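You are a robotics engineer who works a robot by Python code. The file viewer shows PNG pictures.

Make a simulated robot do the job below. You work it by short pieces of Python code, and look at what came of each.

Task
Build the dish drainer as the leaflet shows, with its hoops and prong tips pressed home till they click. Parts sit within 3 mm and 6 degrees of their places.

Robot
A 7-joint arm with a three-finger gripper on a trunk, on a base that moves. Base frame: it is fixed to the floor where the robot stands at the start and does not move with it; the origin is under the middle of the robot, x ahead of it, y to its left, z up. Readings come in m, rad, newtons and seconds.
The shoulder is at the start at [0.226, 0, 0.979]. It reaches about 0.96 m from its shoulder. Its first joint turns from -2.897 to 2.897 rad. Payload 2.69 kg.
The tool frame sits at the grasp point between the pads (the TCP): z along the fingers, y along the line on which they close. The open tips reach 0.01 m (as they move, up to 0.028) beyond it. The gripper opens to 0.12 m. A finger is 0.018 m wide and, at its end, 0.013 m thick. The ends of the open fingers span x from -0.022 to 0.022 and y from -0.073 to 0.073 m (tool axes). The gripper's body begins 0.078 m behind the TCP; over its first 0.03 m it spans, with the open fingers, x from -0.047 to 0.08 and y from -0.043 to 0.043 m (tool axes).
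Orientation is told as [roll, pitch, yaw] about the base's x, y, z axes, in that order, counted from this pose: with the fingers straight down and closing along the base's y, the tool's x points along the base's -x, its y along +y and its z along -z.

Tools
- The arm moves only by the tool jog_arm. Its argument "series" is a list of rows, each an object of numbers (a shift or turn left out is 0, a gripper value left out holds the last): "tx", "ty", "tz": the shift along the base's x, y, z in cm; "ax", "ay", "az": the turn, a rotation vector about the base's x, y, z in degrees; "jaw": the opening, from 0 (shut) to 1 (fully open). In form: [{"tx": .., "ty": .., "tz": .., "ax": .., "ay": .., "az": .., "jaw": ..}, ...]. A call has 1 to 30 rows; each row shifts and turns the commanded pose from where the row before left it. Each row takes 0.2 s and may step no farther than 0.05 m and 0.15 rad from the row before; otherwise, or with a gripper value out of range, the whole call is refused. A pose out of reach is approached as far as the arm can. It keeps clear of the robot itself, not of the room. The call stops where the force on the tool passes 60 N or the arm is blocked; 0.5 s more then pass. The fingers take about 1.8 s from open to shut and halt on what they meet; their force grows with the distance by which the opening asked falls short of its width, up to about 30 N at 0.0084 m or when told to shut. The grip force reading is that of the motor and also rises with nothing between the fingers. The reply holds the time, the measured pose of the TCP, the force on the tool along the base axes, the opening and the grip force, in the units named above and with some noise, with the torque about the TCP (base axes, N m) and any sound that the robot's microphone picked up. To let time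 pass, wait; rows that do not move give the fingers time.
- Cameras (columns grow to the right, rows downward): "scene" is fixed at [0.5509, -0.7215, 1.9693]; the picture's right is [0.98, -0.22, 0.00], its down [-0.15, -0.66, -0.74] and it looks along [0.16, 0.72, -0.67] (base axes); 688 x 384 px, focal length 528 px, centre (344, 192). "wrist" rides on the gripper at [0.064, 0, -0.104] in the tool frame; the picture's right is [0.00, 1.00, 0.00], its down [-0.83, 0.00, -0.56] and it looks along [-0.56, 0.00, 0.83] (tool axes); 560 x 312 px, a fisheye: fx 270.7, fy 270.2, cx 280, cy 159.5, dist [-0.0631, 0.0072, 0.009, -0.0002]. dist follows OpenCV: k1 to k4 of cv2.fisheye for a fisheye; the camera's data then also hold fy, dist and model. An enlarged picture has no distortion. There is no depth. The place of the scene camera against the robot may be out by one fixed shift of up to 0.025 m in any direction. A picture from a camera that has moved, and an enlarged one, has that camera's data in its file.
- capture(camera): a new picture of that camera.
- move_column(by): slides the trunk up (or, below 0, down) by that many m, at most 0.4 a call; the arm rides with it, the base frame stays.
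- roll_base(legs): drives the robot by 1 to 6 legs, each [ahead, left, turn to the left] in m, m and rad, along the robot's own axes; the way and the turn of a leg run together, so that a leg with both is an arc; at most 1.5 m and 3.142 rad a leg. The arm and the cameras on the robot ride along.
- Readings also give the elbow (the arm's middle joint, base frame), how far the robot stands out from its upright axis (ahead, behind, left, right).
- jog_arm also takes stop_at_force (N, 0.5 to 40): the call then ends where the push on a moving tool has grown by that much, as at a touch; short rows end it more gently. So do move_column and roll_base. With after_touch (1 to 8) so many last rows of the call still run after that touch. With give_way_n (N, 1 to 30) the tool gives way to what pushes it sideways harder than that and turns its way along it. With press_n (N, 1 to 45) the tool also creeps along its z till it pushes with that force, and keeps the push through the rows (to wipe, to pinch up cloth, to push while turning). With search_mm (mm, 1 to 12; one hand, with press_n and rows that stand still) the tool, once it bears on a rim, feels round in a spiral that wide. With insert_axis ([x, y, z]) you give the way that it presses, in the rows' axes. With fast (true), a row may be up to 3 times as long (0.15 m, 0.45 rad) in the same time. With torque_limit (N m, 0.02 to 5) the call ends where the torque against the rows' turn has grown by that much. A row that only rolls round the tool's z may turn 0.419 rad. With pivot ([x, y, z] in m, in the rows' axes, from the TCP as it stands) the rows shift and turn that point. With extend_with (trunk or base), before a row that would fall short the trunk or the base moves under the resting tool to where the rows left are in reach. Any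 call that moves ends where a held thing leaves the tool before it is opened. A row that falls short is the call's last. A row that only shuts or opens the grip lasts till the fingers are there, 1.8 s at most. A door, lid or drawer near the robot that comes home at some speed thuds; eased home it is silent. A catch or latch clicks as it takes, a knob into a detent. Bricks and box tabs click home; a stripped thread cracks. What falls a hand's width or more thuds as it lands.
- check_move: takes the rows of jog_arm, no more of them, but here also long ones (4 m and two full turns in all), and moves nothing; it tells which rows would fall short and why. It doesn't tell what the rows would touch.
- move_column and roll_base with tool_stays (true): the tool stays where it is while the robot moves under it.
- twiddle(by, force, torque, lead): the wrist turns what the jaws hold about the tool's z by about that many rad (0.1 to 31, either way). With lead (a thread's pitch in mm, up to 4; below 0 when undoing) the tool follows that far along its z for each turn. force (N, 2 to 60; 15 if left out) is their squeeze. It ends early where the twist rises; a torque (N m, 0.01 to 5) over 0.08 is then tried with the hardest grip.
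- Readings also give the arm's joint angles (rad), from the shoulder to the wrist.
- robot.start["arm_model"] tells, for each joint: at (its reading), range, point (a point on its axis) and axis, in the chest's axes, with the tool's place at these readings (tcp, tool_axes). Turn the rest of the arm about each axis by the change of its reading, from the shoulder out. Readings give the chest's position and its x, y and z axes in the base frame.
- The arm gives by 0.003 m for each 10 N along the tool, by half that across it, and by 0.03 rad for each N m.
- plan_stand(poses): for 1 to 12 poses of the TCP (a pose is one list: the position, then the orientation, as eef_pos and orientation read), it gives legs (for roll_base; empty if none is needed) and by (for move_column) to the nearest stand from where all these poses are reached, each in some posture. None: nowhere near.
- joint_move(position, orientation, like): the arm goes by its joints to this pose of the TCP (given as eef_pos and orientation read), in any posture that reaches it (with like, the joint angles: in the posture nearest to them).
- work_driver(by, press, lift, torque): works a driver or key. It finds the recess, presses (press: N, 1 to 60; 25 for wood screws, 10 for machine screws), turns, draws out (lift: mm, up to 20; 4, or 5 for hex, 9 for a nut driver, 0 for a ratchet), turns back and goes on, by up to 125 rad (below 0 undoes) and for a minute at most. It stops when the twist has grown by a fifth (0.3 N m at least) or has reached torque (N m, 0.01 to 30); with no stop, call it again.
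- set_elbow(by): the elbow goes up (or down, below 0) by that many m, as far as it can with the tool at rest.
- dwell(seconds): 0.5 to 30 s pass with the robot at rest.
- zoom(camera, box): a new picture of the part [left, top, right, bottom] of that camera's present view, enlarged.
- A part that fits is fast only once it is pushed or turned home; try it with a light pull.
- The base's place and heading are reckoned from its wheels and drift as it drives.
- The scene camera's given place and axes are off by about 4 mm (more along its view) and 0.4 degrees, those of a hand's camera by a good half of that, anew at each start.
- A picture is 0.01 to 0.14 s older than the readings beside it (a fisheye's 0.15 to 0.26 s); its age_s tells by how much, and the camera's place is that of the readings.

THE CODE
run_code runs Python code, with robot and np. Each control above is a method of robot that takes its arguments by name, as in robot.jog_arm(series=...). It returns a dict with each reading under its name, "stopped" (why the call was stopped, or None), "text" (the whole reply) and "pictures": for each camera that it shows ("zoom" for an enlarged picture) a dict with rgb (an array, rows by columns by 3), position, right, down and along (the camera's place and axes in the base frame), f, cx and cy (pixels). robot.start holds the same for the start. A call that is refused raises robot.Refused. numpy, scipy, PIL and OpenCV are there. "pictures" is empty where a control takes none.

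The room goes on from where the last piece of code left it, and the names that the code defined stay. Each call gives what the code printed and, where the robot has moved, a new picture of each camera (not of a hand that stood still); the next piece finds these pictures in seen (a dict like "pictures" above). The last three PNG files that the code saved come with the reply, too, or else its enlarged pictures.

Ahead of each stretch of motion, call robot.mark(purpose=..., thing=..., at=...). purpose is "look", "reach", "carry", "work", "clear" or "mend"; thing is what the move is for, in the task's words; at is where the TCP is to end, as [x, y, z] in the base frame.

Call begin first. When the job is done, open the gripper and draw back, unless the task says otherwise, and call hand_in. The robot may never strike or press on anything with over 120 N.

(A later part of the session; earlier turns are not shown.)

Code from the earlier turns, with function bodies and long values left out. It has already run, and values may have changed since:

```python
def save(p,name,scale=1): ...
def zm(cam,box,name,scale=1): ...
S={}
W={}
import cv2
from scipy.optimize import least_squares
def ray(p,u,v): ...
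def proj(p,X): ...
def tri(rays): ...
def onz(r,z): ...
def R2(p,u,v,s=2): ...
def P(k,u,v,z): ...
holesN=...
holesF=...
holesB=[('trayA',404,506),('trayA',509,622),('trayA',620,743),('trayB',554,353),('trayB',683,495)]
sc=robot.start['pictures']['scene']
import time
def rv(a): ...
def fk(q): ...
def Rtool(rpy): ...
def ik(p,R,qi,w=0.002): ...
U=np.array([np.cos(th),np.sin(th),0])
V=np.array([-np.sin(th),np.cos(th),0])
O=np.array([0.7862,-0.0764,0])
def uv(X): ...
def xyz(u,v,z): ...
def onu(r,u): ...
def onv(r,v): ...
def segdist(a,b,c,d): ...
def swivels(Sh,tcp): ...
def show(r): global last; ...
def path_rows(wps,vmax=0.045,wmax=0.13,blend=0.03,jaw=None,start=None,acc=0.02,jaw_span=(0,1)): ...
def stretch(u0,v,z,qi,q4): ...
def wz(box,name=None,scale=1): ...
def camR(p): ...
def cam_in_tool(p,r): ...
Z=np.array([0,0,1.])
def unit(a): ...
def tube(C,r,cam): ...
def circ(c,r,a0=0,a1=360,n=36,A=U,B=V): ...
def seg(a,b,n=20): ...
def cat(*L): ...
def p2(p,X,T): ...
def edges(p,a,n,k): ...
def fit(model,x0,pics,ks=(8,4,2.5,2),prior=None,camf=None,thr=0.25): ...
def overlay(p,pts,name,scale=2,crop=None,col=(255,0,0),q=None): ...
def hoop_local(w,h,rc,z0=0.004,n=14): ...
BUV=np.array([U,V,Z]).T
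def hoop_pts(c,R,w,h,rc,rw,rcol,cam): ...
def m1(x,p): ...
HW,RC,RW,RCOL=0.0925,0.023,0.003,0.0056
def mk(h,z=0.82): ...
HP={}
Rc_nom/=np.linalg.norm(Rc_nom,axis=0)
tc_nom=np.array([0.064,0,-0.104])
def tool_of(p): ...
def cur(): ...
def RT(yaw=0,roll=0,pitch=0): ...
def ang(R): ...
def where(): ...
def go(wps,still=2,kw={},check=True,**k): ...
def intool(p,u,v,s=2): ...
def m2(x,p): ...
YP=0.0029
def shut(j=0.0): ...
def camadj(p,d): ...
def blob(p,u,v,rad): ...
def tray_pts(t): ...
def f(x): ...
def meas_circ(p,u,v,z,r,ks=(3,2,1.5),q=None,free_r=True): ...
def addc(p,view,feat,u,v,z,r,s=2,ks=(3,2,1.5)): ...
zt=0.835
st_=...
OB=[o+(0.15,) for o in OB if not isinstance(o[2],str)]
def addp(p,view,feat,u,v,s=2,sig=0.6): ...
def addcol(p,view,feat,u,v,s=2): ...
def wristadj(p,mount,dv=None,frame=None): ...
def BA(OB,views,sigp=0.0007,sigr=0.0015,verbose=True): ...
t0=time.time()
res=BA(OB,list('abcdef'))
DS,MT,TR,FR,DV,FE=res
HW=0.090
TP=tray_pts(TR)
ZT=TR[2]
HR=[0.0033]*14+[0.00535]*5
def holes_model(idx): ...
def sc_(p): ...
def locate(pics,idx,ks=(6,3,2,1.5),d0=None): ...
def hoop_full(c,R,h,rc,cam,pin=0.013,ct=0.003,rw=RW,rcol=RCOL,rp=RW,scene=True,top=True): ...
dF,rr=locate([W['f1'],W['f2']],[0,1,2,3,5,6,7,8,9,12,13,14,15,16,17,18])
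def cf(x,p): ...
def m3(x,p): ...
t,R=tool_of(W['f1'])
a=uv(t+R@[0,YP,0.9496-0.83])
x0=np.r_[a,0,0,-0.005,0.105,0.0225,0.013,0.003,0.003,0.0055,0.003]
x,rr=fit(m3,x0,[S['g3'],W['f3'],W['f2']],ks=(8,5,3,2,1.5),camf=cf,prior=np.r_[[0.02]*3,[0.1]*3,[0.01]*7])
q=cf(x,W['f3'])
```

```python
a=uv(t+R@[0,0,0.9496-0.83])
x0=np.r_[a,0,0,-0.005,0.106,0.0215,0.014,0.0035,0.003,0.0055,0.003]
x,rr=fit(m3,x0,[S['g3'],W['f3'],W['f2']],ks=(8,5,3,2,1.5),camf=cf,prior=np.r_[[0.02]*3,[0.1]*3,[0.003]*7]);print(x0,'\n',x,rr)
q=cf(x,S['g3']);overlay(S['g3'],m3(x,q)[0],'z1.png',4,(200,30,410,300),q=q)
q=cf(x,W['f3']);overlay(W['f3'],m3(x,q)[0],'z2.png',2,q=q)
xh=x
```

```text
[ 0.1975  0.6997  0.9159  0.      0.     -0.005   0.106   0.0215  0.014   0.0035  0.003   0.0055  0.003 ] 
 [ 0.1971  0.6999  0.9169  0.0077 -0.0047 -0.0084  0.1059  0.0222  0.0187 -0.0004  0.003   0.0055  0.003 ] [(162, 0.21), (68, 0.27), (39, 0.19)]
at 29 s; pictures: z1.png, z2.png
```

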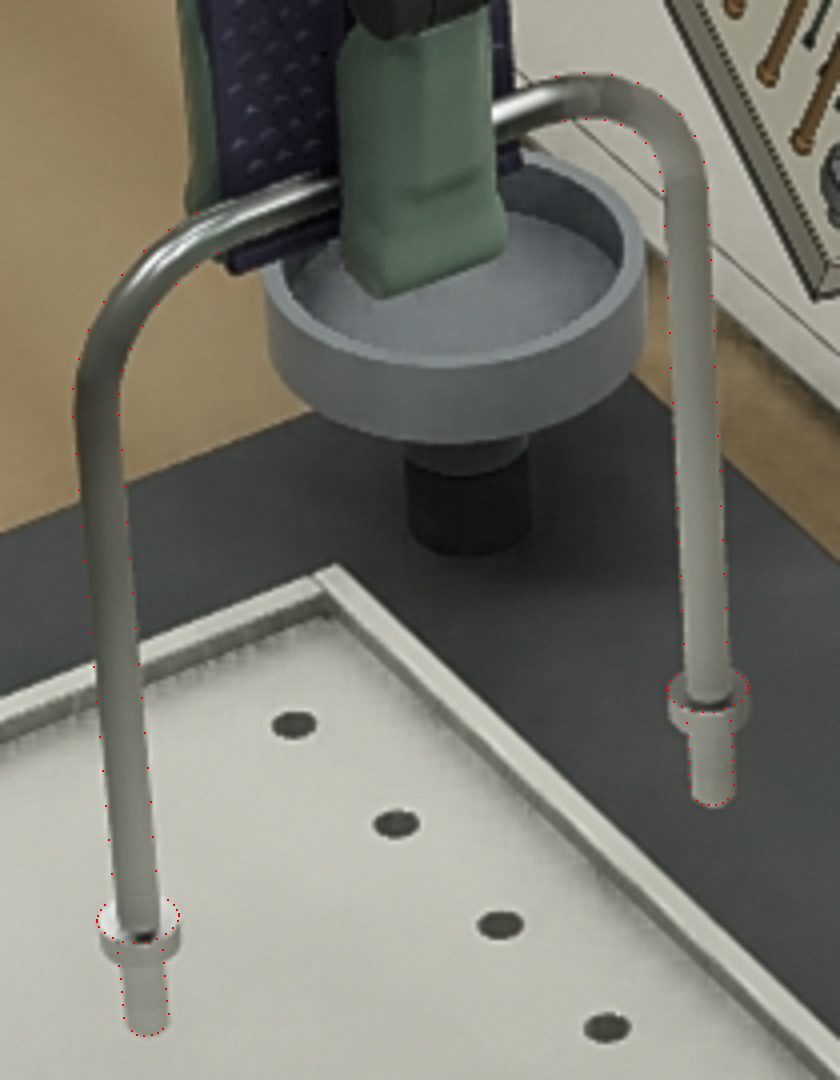

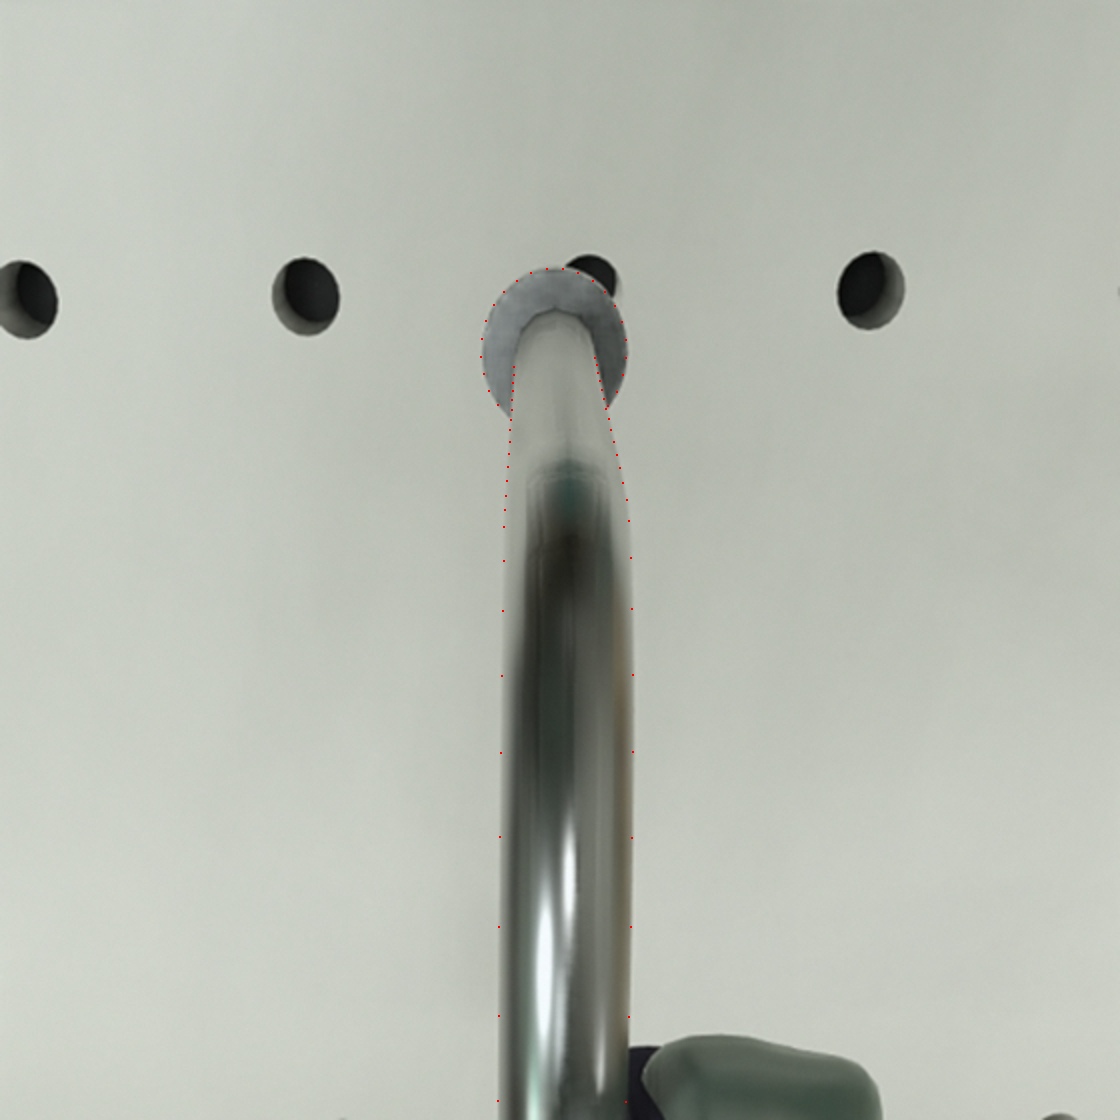

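```python
def mhoop(h,rc=0.022):
    return lambda x,p: hoop_full(xyz(*x[:3]),BUV@rv(x[3:6]),h,rc,np.array(p['position']),pin=0.014,ct=0.004,rcol=0.0055,scene=p['f']>3000)
def hoop_goal(i,gap): # collar-top pose with the pin tips gap above the tray
    c=uv((TP[i]+TP[i+7])/2);return np.r_[c[:2],ZT+0.018+gap,0,0,TR[3]]
def tool_for(xcur,xgoal,d,pose=None):
    """reported-frame tool target that takes a held thing from pose xcur to xgoal"""
    t,R=pose if pose is not None else cur()
    dR=BUV@rv(xgoal[3:6])@rv(xcur[3:6]).T@BUV.T
    tr_=t+d[:3];t2=xyz(*xgoal[:3])+dR@(tr_-xyz(*xcur[:3]))
    return t+(t2-tr_),dR@R
def held_pred(xprev,pose_prev,pose_now):
    dR=pose_now[1]@pose_prev[1].T
    c=pose_now[0]+dR@(xyz(*xprev[:3])-pose_prev[0])
    return np.r_[uv(c),cv2.Rodrigues(BUV.T@dR@BUV@rv(xprev[3:6]))[0].ravel()]
def sbox(X,dy=0):
    a=proj(sc_(sc),X);l=int(np.clip(round(a[0]-57),0,688-114));t=int(np.clip(round(a[1]-32+dy),0,384-64));return [l,t,l+114,t+64]
def meas_hoop(xg,h,idx,name=True,ks=(6,4,2.5,1.5)):
    pw=wz([170,0,400,130]);pn=wz([245,0,325,90]);ps=zm('scene',sbox(xyz(*xg[:3])+Z*h*0.4),'s.png')
    d,rr=locate([pw,pn],idx)
    cf=lambda x,p: sc_(p) if p['f']>3000 else wristadj(p,MT,d)
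    x0=np.array(xg,float);x0[:3]+=BUV.T@d[:3]
    m=mhoop(h)
    x,r2=fit(m,x0,[ps,pn,pw],ks=ks,camf=cf,prior=np.r_[[0.01]*3,[0.05]*3])
    print('hand err mm',(BUV.T@d[:3]*1000).round(2),(BUV.T@d[3:]*1000).round(1),rr,'hoop',x,r2)
    if name:
        hm=holes_model(idx)(0,0)[0]
        q=cf(x,ps);c=proj(q,xyz(*x[:3])+Z*h*0.4);overlay(ps,np.r_[m(x,q)[0],hm],'z1.png',3,(c[0]-150,max(c[1]-150,0),c[0]+150,min(c[1]+170,384)),q=q)
        q=cf(x,pw);overlay(pw,np.r_[m(x,q)[0],hm],'z2.png',2,(0,0,560,460),q=q)
    return x,d,(pw,pn,ps)
def pin_err(x,i):
    R=BUV@rv(x[3:6]);c=xyz(*x[:3])
    e=[BUV.T@(c+R@[s_*HW/2,0,-0.018]-TP[i+7*(s_>0)])*1000 for s_ in (-1,1)]
    print('pin tips - holes (mm): near',e[0].round(2),'far',e[1].round(2),'tilt deg',np.degrees(x[3:5]).round(2));return e
x,rr=fit(mhoop(0.106),xh[:6],[S['g3'],W['f3'],W['f2']],ks=(3,2,1.5),camf=cf);print(x,rr)
pose0=cur();g=hoop_goal(0,0.010)
t1,R1=tool_for(x,g,dF,pose0)
r=go([(t1+Z*0.035,R1),(t1,R1)],blend=0.03,vmax=0.035,acc=0.012,still=3)
xg=held_pred(x,(pose0[0]+dF[:3],pose0[1]),cur())
x,d,pics=meas_hoop(xg,0.106,[1,2,3,4,8,9,10,14,15]);pin_err(x,0)
```

```text
[ 0.1971  0.6999  0.9168  0.0081 -0.0041 -0.0087] [(162, 0.22), (68, 0.19), (39, 0.17)]
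time_s:30.6 | eef_pos:[0.6609, 0.7615, 0.9795] | orientation:[-0.008, 0.002, 0.391] | wrist_force:[-0.5, -0.6, -0.9] | torque:[0.0, -0.01, 0.01] | opening:0.0056 | grasp_force:29.0 | stopped: None
   > mean force: [0.17, 0.13, -0.81]
   > joints allow a turn about the tool's z of: [2.967, -2.094]
TCP uvz [0.1988 0.8207 0.9805] rpy [-0.42  0.07  0.75] | eef [0.1977 0.8238 0.9795] [-0.46  0.11  0.4 ] q [-1.587, 1.805, 1.323, 1.499, -1.801, -1.829, 0.014] chest z 1.0258
hand err mm [-0.42  0.49 -0.04] [ 0.4 -1.3  0.1] [(149, 0.09), (20, 0.95)] hoop [ 0.1977  0.8202  0.8612 -0.0018 -0.001   0.0088] [(155, 0.21), (60, 0.19), (70, 0.2)]
pin tips - holes (mm): near [-0.24 -1.22  9.4 ] far [-0.27 -0.96  9.49] tilt deg [-0.1  -0.06]
at 31 s; pictures: scene, wrist, s.png, z1.png, z2.png
```

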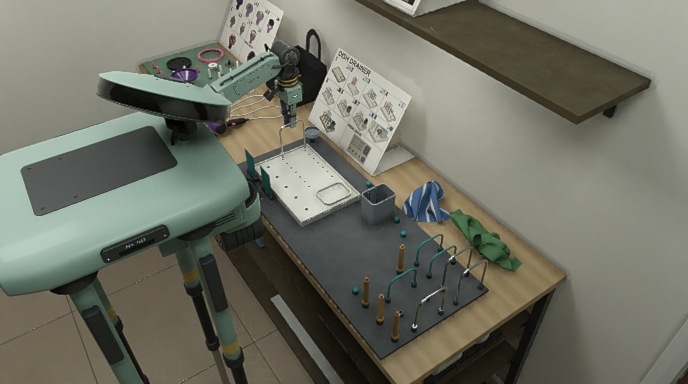

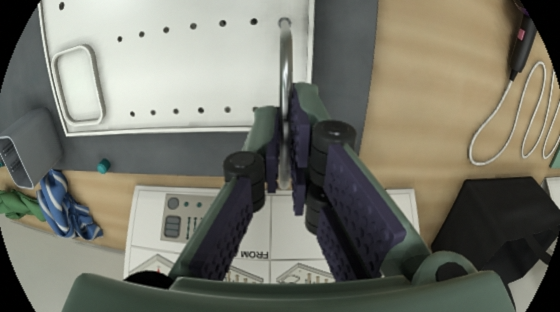

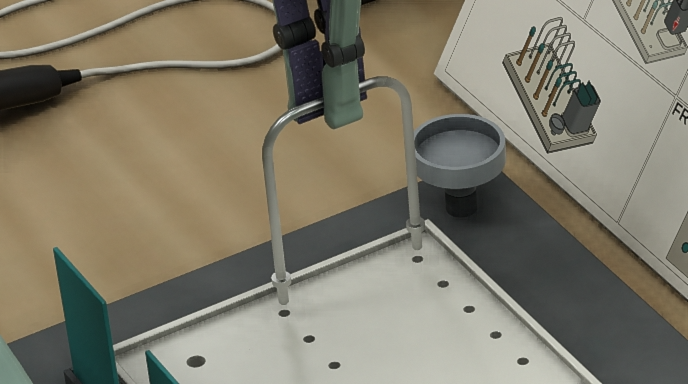

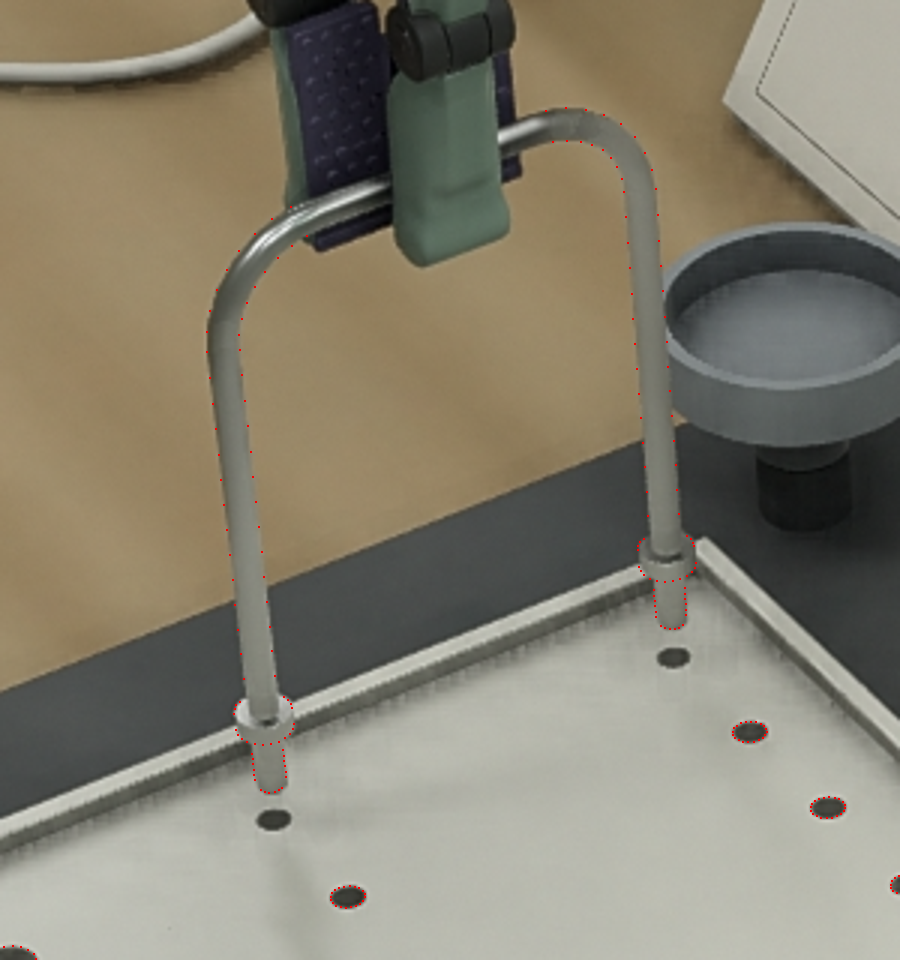

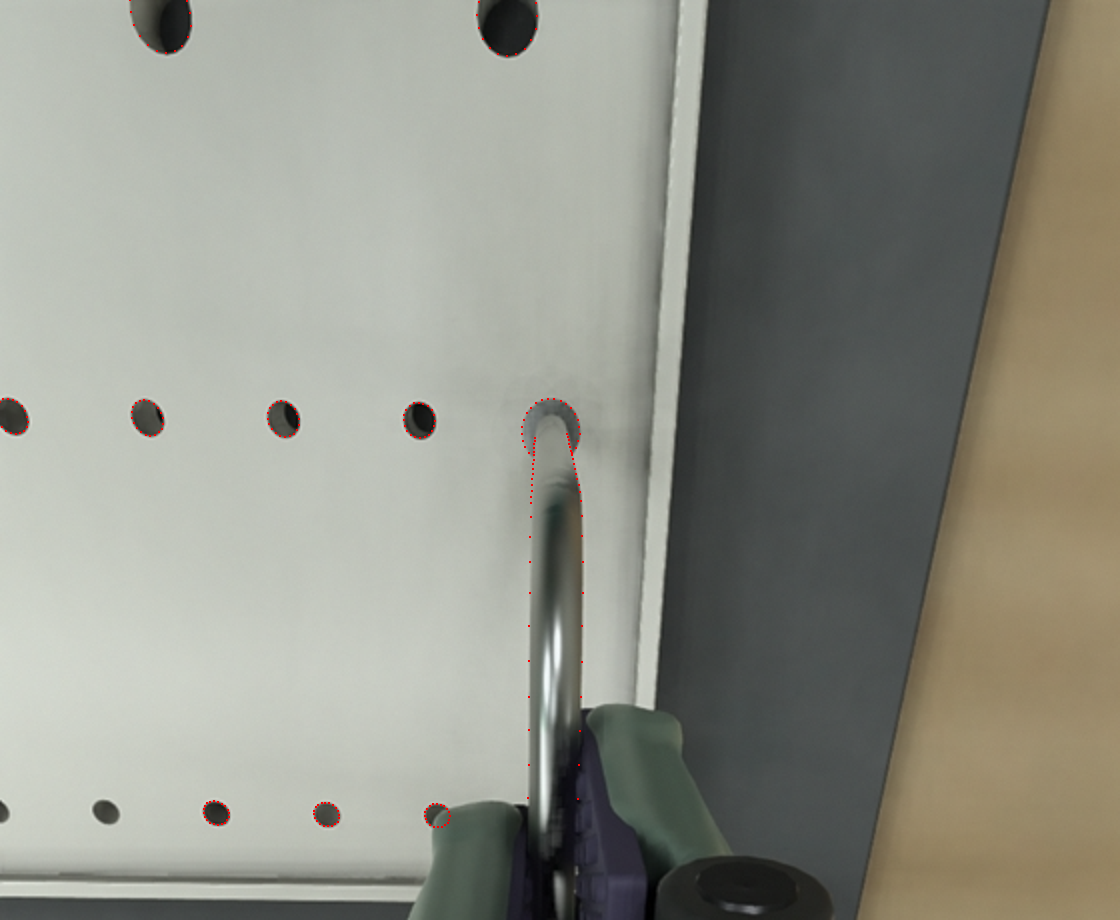

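```python
def nudge(e,dz,n=2,yaw=0.0,still=2,kw={}):
    """shift by -e (mm, u and v) and dz (mm)"""
    dd=(-e[0]*U-e[1]*V+dz*Z)/10/n
    rows=[dict(tx=float(dd[0]),ty=float(dd[1]),tz=float(dd[2]),az=float(yaw/n))]*n+[{'tx':0.0}]*still
    r=show(robot.jog_arm(series=rows,**kw));where();return r
def real(d,pose): return pose[0]+d[:3],rv(d[3:])@pose[1]
pose0=cur();e=pin_err(x,0);em=(e[0]+e[1])/2
nudge(em,2-em[2],still=3)
xg=held_pred(x,real(d,pose0),(cur()[0],rv(d[3:])@cur()[1]))
x,d,pics=meas_hoop(xg,0.106,[1,2,3,4,9,10,14,15],ks=(4,2.5,1.5));pin_err(x,0)
```

```text
pin tips - holes (mm): near [-0.24 -1.22  9.4 ] far [-0.27 -0.96  9.49] tilt deg [-0.1  -0.06]
time_s:31.7 | eef_pos:[0.66, 0.7624, 0.9718] | orientation:[-0.008, 0.0, 0.391] | wrist_force:[-1.1, -0.6, -0.9] | torque:[0.04, 0.0, 0.01] | opening:0.0056 | grasp_force:28.7 | stopped: None
   > mean force: [-0.02, -0.12, -0.8]
   > joints allow a turn about the tool's z of: [2.967, -2.269]
TCP uvz [0.1981 0.8224 0.9715] rpy [-0.38 -0.04  0.76] | eef [0.1972 0.825  0.9718] [-0.46  0.    0.4 ] q [-1.588, 1.791, 1.332, 1.503, -1.787, -1.82, 0.016] chest z 1.0258
hand err mm [0.93 0.75 0.7 ] [ 0.1 -0.6  0. ] [(118, 0.09), (20, 0.98)] hoop [ 0.1985  0.8223  0.8528 -0.0012 -0.0028  0.0091] [(161, 0.21), (61, 0.21), (69, 0.21)]
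pin tips - holes (mm): near [0.53 0.86 0.96] far [0.49 1.15 1.22] tilt deg [-0.07 -0.16]
at 32 s; pictures: scene, wrist, s.png, z1.png, z2.png
```

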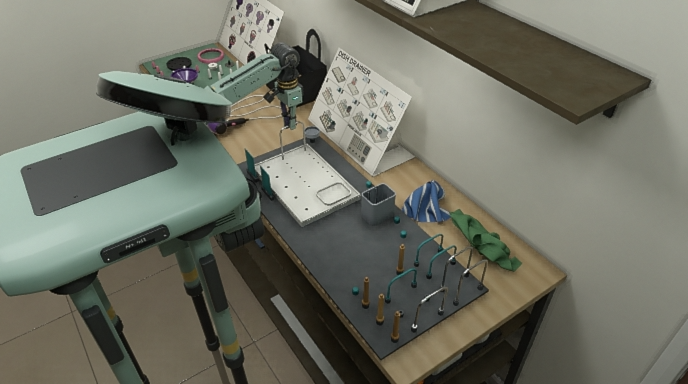

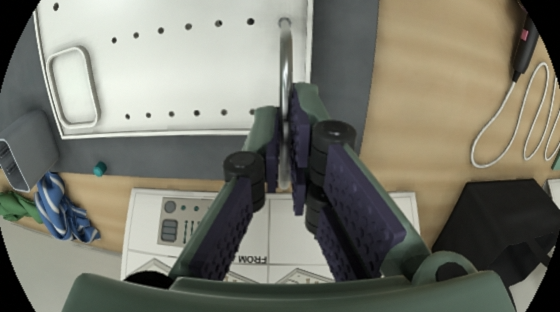

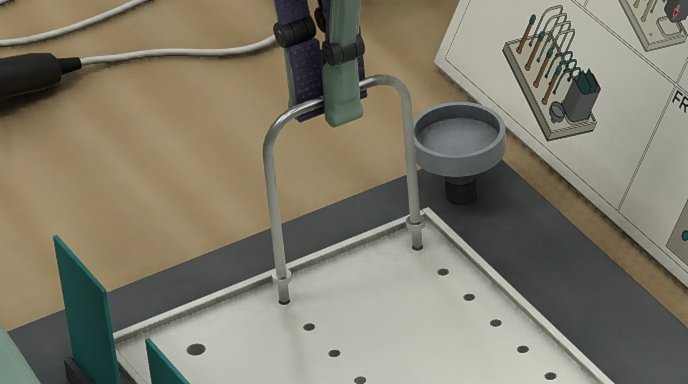

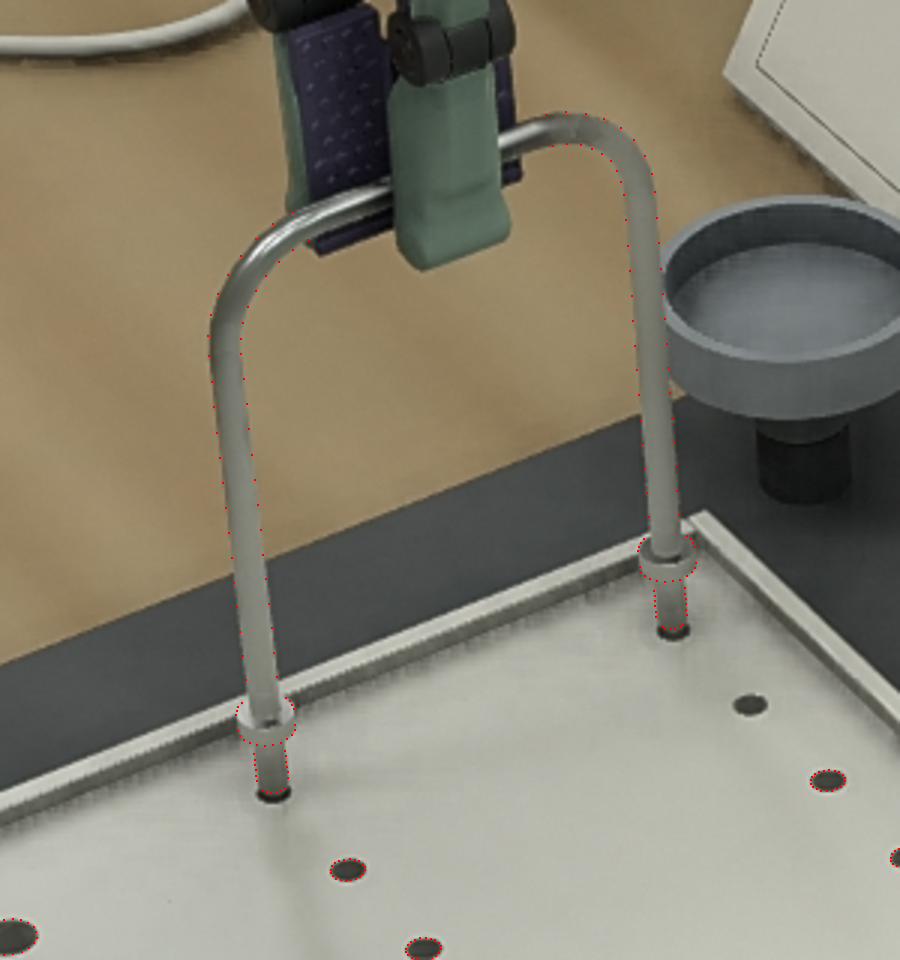

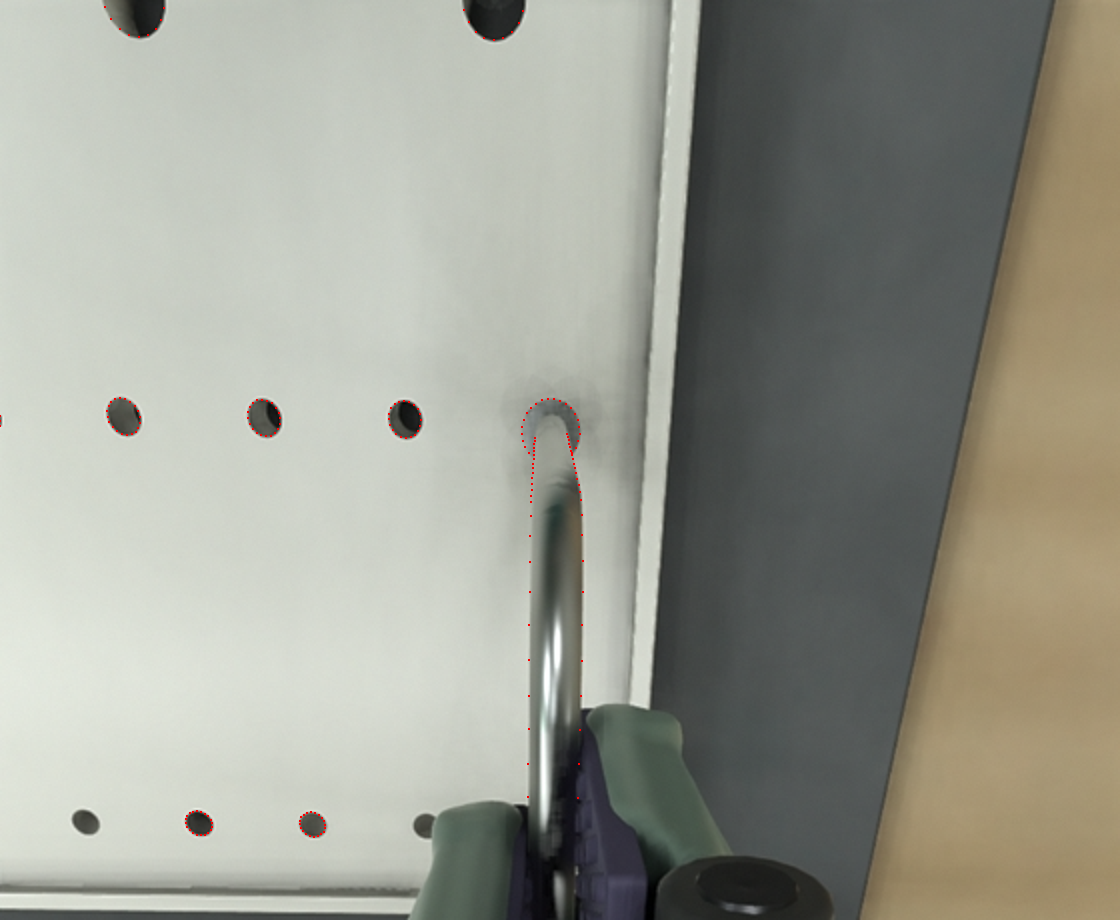

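```python
def remeas(x,d,pose0,h,idx,i,**k):
    p1=cur();xg=held_pred(x,real(d,pose0),(p1[0],rv(d[3:])@p1[1]))
    x,d,pics=meas_hoop(xg,h,idx,ks=(4,2.5,1.5),**k);e=pin_err(x,i);return x,d,(e[0]+e[1])/2
pose0=cur();e=pin_err(x,0);em=(e[0]+e[1])/2
nudge(em*0.85,0,n=1,still=3)
x,d,em=remeas(x,d,pose0,0.106,[1,2,3,4,9,10,14,15],0,name=False)
```

```text
pin tips - holes (mm): near [0.53 0.86 0.96] far [0.49 1.15 1.22] tilt deg [-0.07 -0.16]
time_s:32.6 | eef_pos:[0.66, 0.7623, 0.9719] | orientation:[-0.008, 0.002, 0.391] | wrist_force:[0.3, -0.6, -0.4] | torque:[0.0, 0.0, 0.02] | opening:0.0056 | grasp_force:28.8 | stopped: None
   > mean force: [-0.28, 0.6, -0.73]
   > joints allow a turn about the tool's z of: [2.967, -2.269]
TCP uvz [0.198  0.8224 0.9715] rpy [-0.39 -0.02  0.76] | eef [0.1972 0.8249 0.9719] [-0.46  0.11  0.4 ] q [-1.588, 1.791, 1.332, 1.503, -1.787, -1.82, 0.016] chest z 1.0258
hand err mm [0.93 0.7  0.8 ] [ 0.3 -0.4  0.3] [(118, 0.08), (20, 1.11)] hoop [ 0.1984  0.8223  0.8529 -0.0011 -0.0028  0.0091] [(162, 0.2), (64, 0.26), (69, 0.21)]
pin tips - holes (mm): near [0.46 0.81 1.04] far [0.43 1.09 1.29] tilt deg [-0.06 -0.16]
at 33 s; pictures: scene, wrist, s.png
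```

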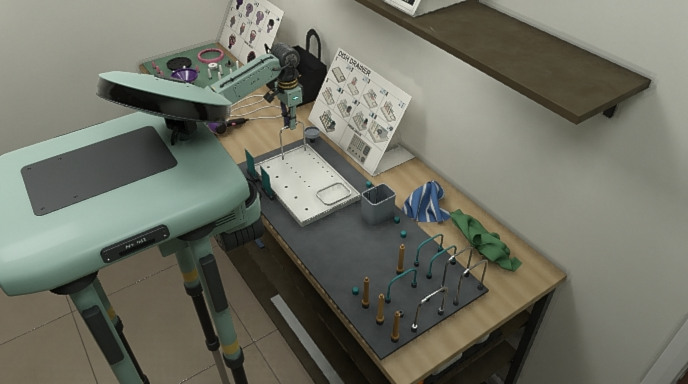

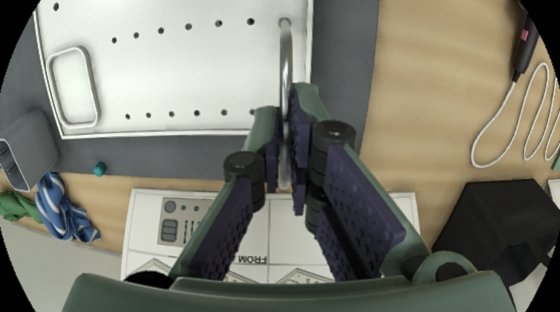

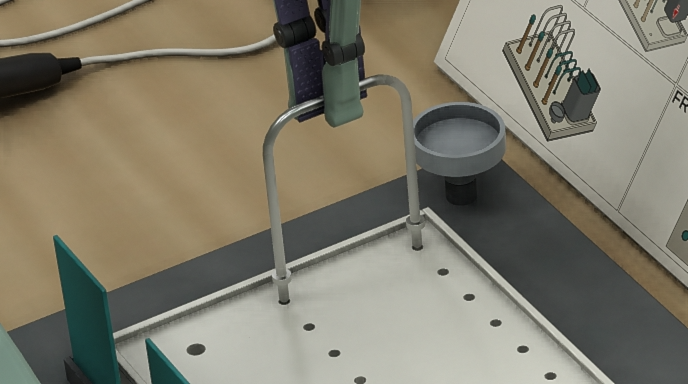

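```python
robot.mark(purpose='work',thing='first steel hoop',at=xyz(0.198,0.821,0.956).tolist())
pose0=cur()
d1=(-0.1*U-0.4*V-0.5*Z)/10
rows=[dict(tx=float(d1[0]),ty=float(d1[1]),tz=float(d1[2]))]+[dict(tz=-0.12)]*6
r=show(robot.jog_arm(series=rows,stop_at_force=4));where()
x,d,em=remeas(x,d,pose0,0.106,[1,2,3,4,9,10,14,15],0)
```

```text
time_s:34.5 | eef_pos:[0.6605, 0.7628, 0.9649] | orientation:[-0.008, 0.002, 0.391] | wrist_force:[0.7, -0.7, -1.1] | torque:[0.01, 0.0, 0.02] | opening:0.0056 | grasp_force:28.2 | stopped: None
   > joints allow a turn about the tool's z of: [2.967, -2.443]
TCP uvz [0.2    0.8227 0.9649] rpy [-0.31  0.03  0.76] | eef [0.1978 0.8252 0.9649] [-0.46  0.11  0.4 ] q [-1.593, 1.789, 1.347, 1.517, -1.789, -1.801, 0.012] chest z 1.0264
hand err mm [-0.93 -0.24  0.36] [-1.1  1.5 -0.1] [(114, 0.09), (20, 1.12)] hoop [ 0.1981  0.8213  0.846  -0.0049 -0.0016  0.0116] [(151, 0.22), (62, 0.19), (70, 0.18)]
pin tips - holes (mm): near [ 0.18 -0.38 -5.81] far [ 0.14  0.12 -5.67] tilt deg [-0.28 -0.09]
at 35 s; pictures: scene, wrist, s.png, z1.png, z2.png
```

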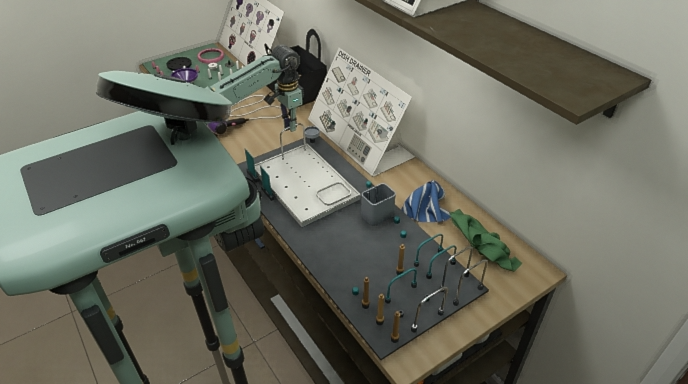

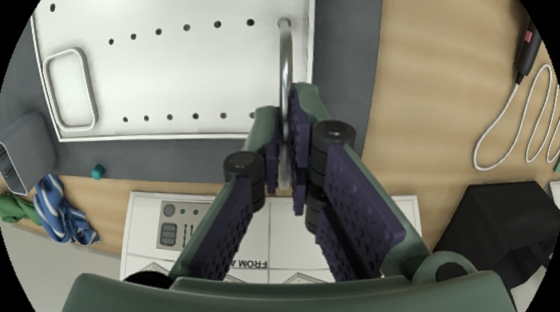

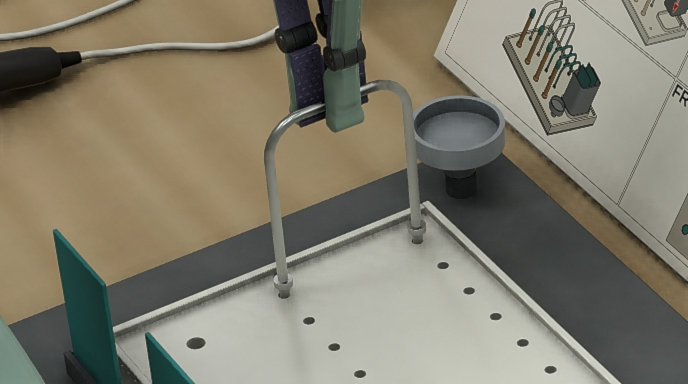

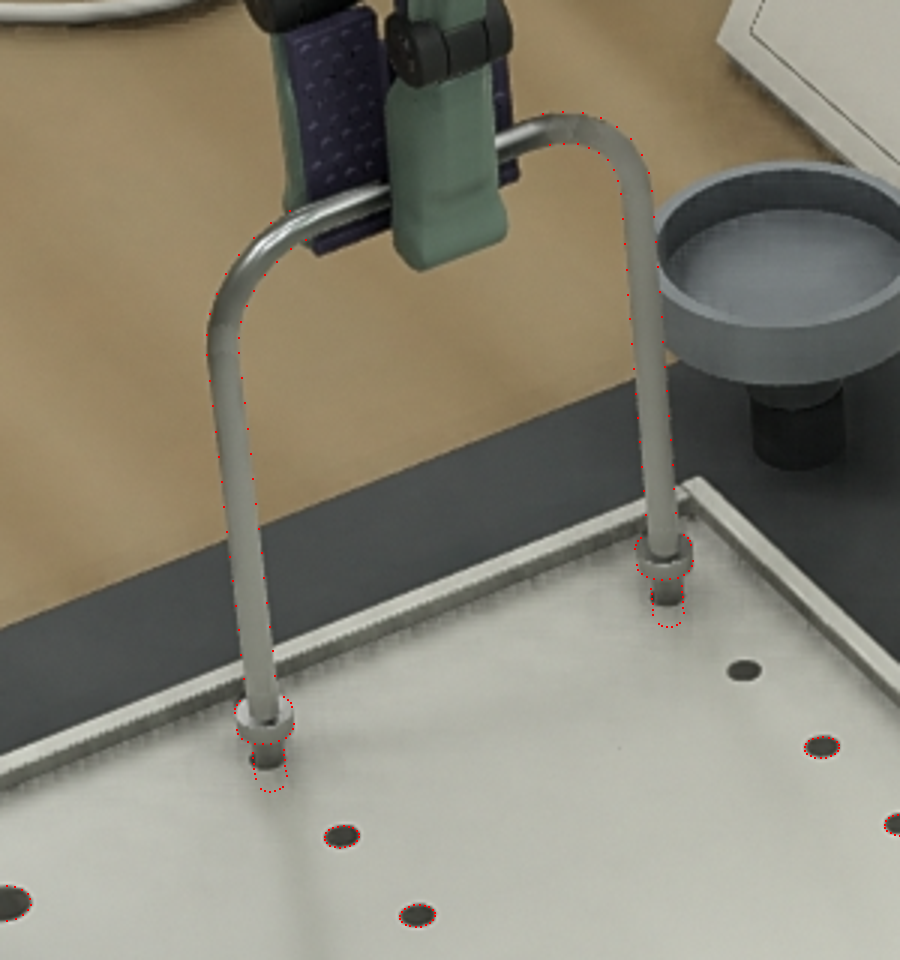

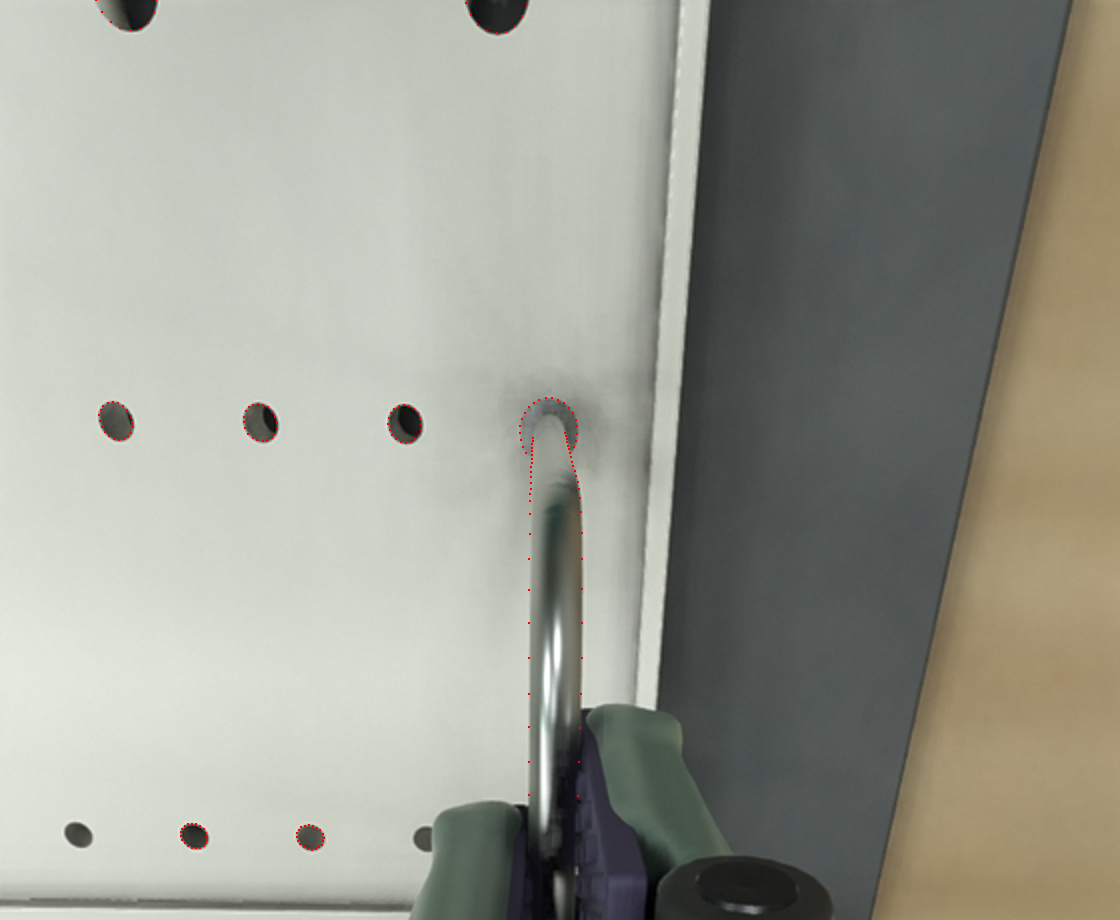

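```python
pose0=cur()
r=show(robot.jog_arm(series=[dict(tz=-0.2)]*3+[dict(tz=-0.12)]*9,stop_at_force=22));where()
x,d,em=remeas(x,d,pose0,0.106,[1,2,3,4,9,10,14,15],0)
```

```text
time_s:37.2 | eef_pos:[0.6609, 0.7618, 0.9557] | orientation:[-0.004, -0.002, 0.394] | wrist_force:[0.0, 0.5, 17.2] | torque:[-0.04, 0.13, 0.01] | opening:0.0056 | grasp_force:28.7 | stopped: None
   > joints allow a turn about the tool's z of: [2.967, -2.793]
   > heard: snap
TCP uvz [0.1983 0.8229 0.9566] rpy [-0.1  -0.1   0.77] | eef [0.1978 0.8241 0.9557] [-0.23 -0.11  0.57] q [-1.595, 1.772, 1.353, 1.531, -1.772, -1.792, 0.007] chest z 1.0275
hand err mm [ 0.61 -0.94  0.28] [-1.6  1.5  0.2] [(110, 0.1), (20, 1.05)] hoop [ 0.1979  0.8215  0.8382  0.0016 -0.0002  0.0124] [(127, 0.18), (60, 0.25), (69, 0.23)]
pin tips - holes (mm): near [ -0.04  -0.07 -13.51] far [ -0.07   0.51 -13.49] tilt deg [ 0.09 -0.01]
at 37 s; pictures: scene, wrist, s.png, z1.png, z2.png
```

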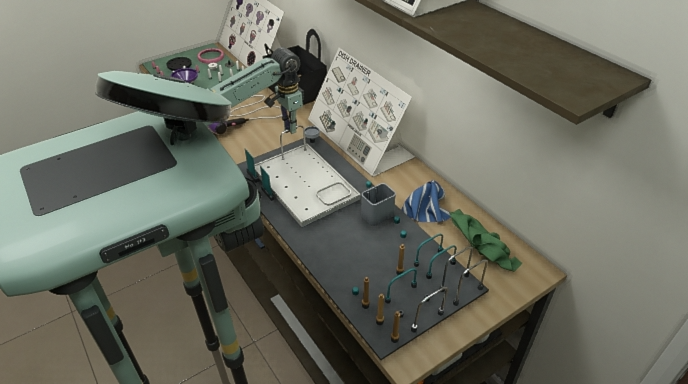

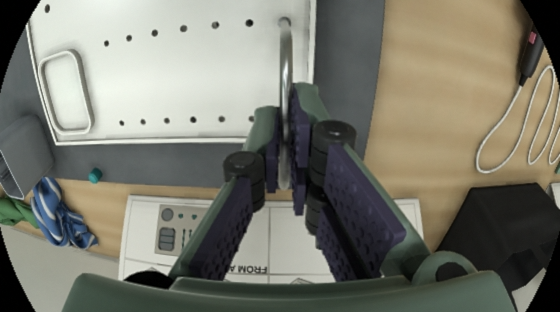

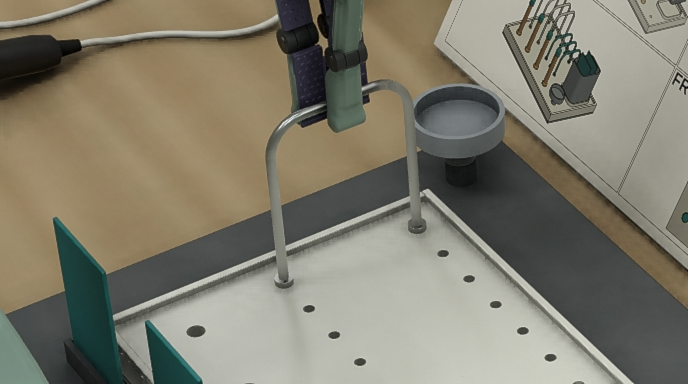

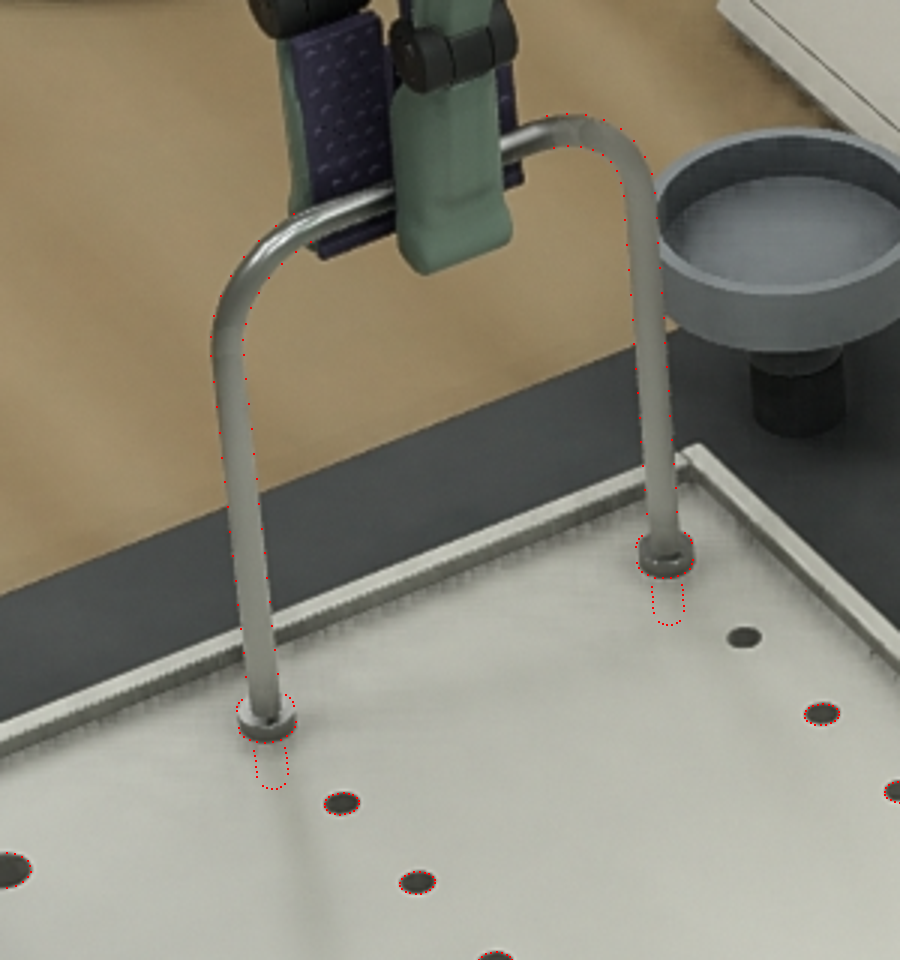

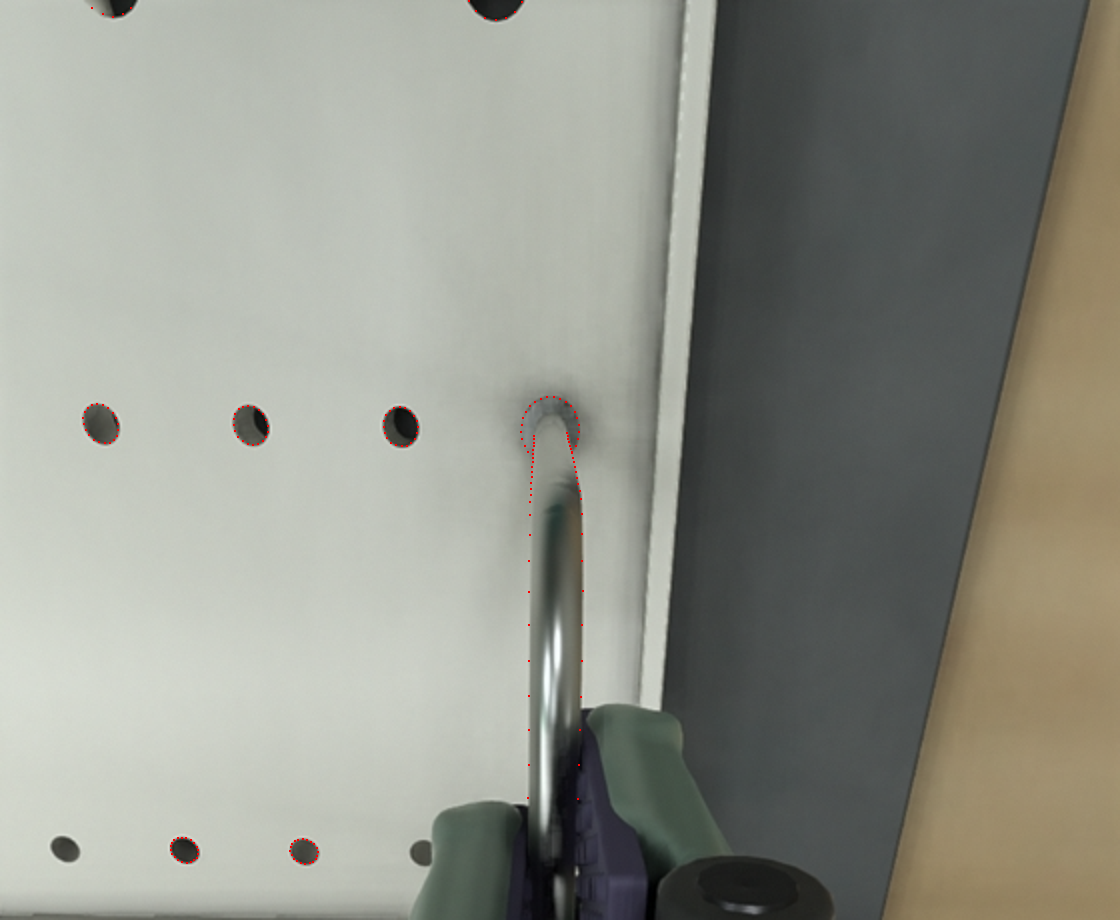

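```python
pose0=cur()
r=show(robot.jog_arm(series=[dict(tz=0.45),dict(tz=0.42),{'tx':0.0},{'tx':0.0},{'tx':0.0}]));where()
x,d,em=remeas(x,d,pose0,0.106,[1,2,3,4,9,10,14,15],0,name=False)
```

```text
time_s:38.3 | eef_pos:[0.6608, 0.7619, 0.9556] | orientation:[-0.007, -0.001, 0.392] | wrist_force:[0.2, 0.1, -0.8] | torque:[0.05, -0.05, 0.01] | opening:0.0056 | grasp_force:28.7 | stopped: None
   > mean force: [-0.18, 0.13, -0.7]
   > joints allow a turn about the tool's z of: [2.967, -2.618]
TCP uvz [0.1988 0.823  0.9561] rpy [-0.26 -0.    0.78] | eef [0.1978 0.8242 0.9556] [-0.4  -0.06  0.46] q [-1.597, 1.77, 1.349, 1.531, -1.773, -1.796, 0.007] chest z 1.0257
hand err mm [ 0.36 -1.08  0.78] [-1.  -0.2 -0.6] [(110, 0.09), (20, 1.22)] hoop [ 0.1979  0.8216  0.8381  0.0023 -0.0012  0.0137] [(132, 0.24), (59, 0.33), (70, 0.25)]
pin tips - holes (mm): near [ -0.04  -0.05 -13.69] far [ -0.08   0.65 -13.58] tilt deg [ 0.13 -0.07]
at 38 s; pictures: scene, wrist, s.png
```

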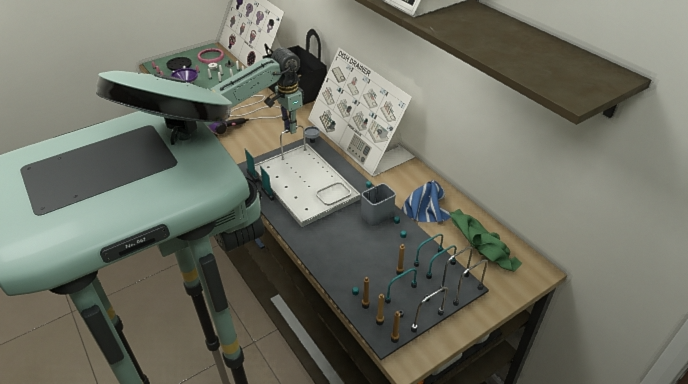

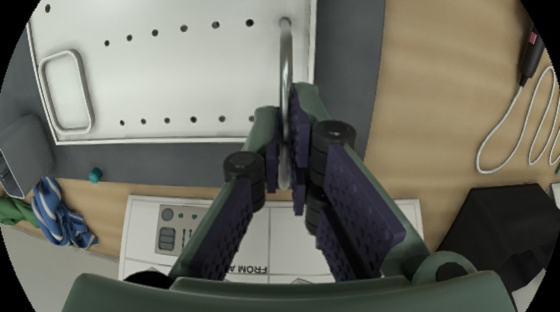

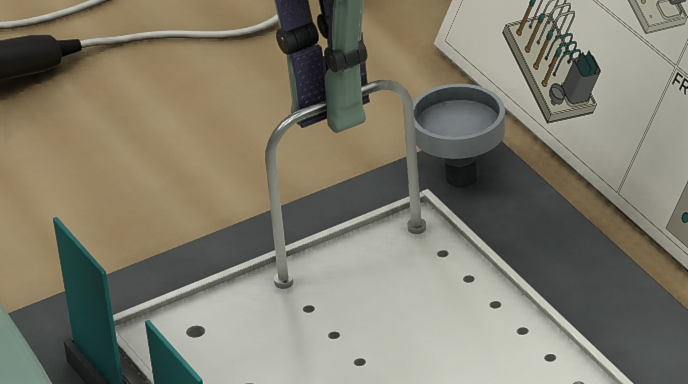

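```python
pose0=cur()
r=show(robot.jog_arm(series=[dict(tz=0.13),dict(tz=0.12),{'tx':0.0},{'tx':0.0},{'tx':0.0}]));where()
x,d,em=remeas(x,d,pose0,0.106,[1,2,3,4,9,10,14,15],0,name=False)
def tray_check(ps,idx):
    def m(x,p):
        T_=tray_pts(np.r_[TR[:4]+[x[0],x[1],0,x[2]],TR[4:]]);return cat(*[circ(T_[i],HR[i],n=20) for i in idx])
    x,rr=fit(m,np.zeros(3),[ps],ks=(4,2,1.5),camf=lambda x,p:sc_(p));print('tray shift mm, mrad',(x*1000).round(2),rr);return x
tray_check(zm('scene',[250,143,364,207],'s.png'),[1,2,3,4,5,6,8,9,10,11,12,13,14,15,16,17,18])
```

```text
time_s:39.4 | eef_pos:[0.662, 0.7624, 0.9592] | orientation:[-0.007, -0.001, 0.392] | wrist_force:[-0.2, -0.1, -1.2] | torque:[0.0, 0.0, 0.01] | opening:0.0056 | grasp_force:28.5 | stopped: None
   > mean force: [-0.46, -0.29, -3.16]
   > joints allow a turn about the tool's z of: [2.967, -2.443]
   > heard: pop
TCP uvz [0.1981 0.8224 0.9604] rpy [-0.31  0.07  0.71] | eef [0.1991 0.8242 0.9592] [-0.4  -0.06  0.46] q [-1.595, 1.773, 1.346, 1.525, -1.775, -1.801, 0.009] chest z 1.0258
hand err mm [ 1.01 -0.52  0.18] [-0.3 -2.2  0.3] [(111, 0.1), (20, 1.07)] hoop [ 0.198   0.8215  0.8414  0.0023 -0.0004  0.0123] [(139, 0.24), (56, 0.2), (68, 0.2)]
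pin tips - holes (mm): near [  0.04  -0.01 -10.34] far [  0.01   0.56 -10.3 ] tilt deg [ 0.13 -0.02]
tray shift mm, mrad [-0.16  0.19  1.13] [(320, 0.24)]
at 39 s; pictures: scene, wrist, s.png
```

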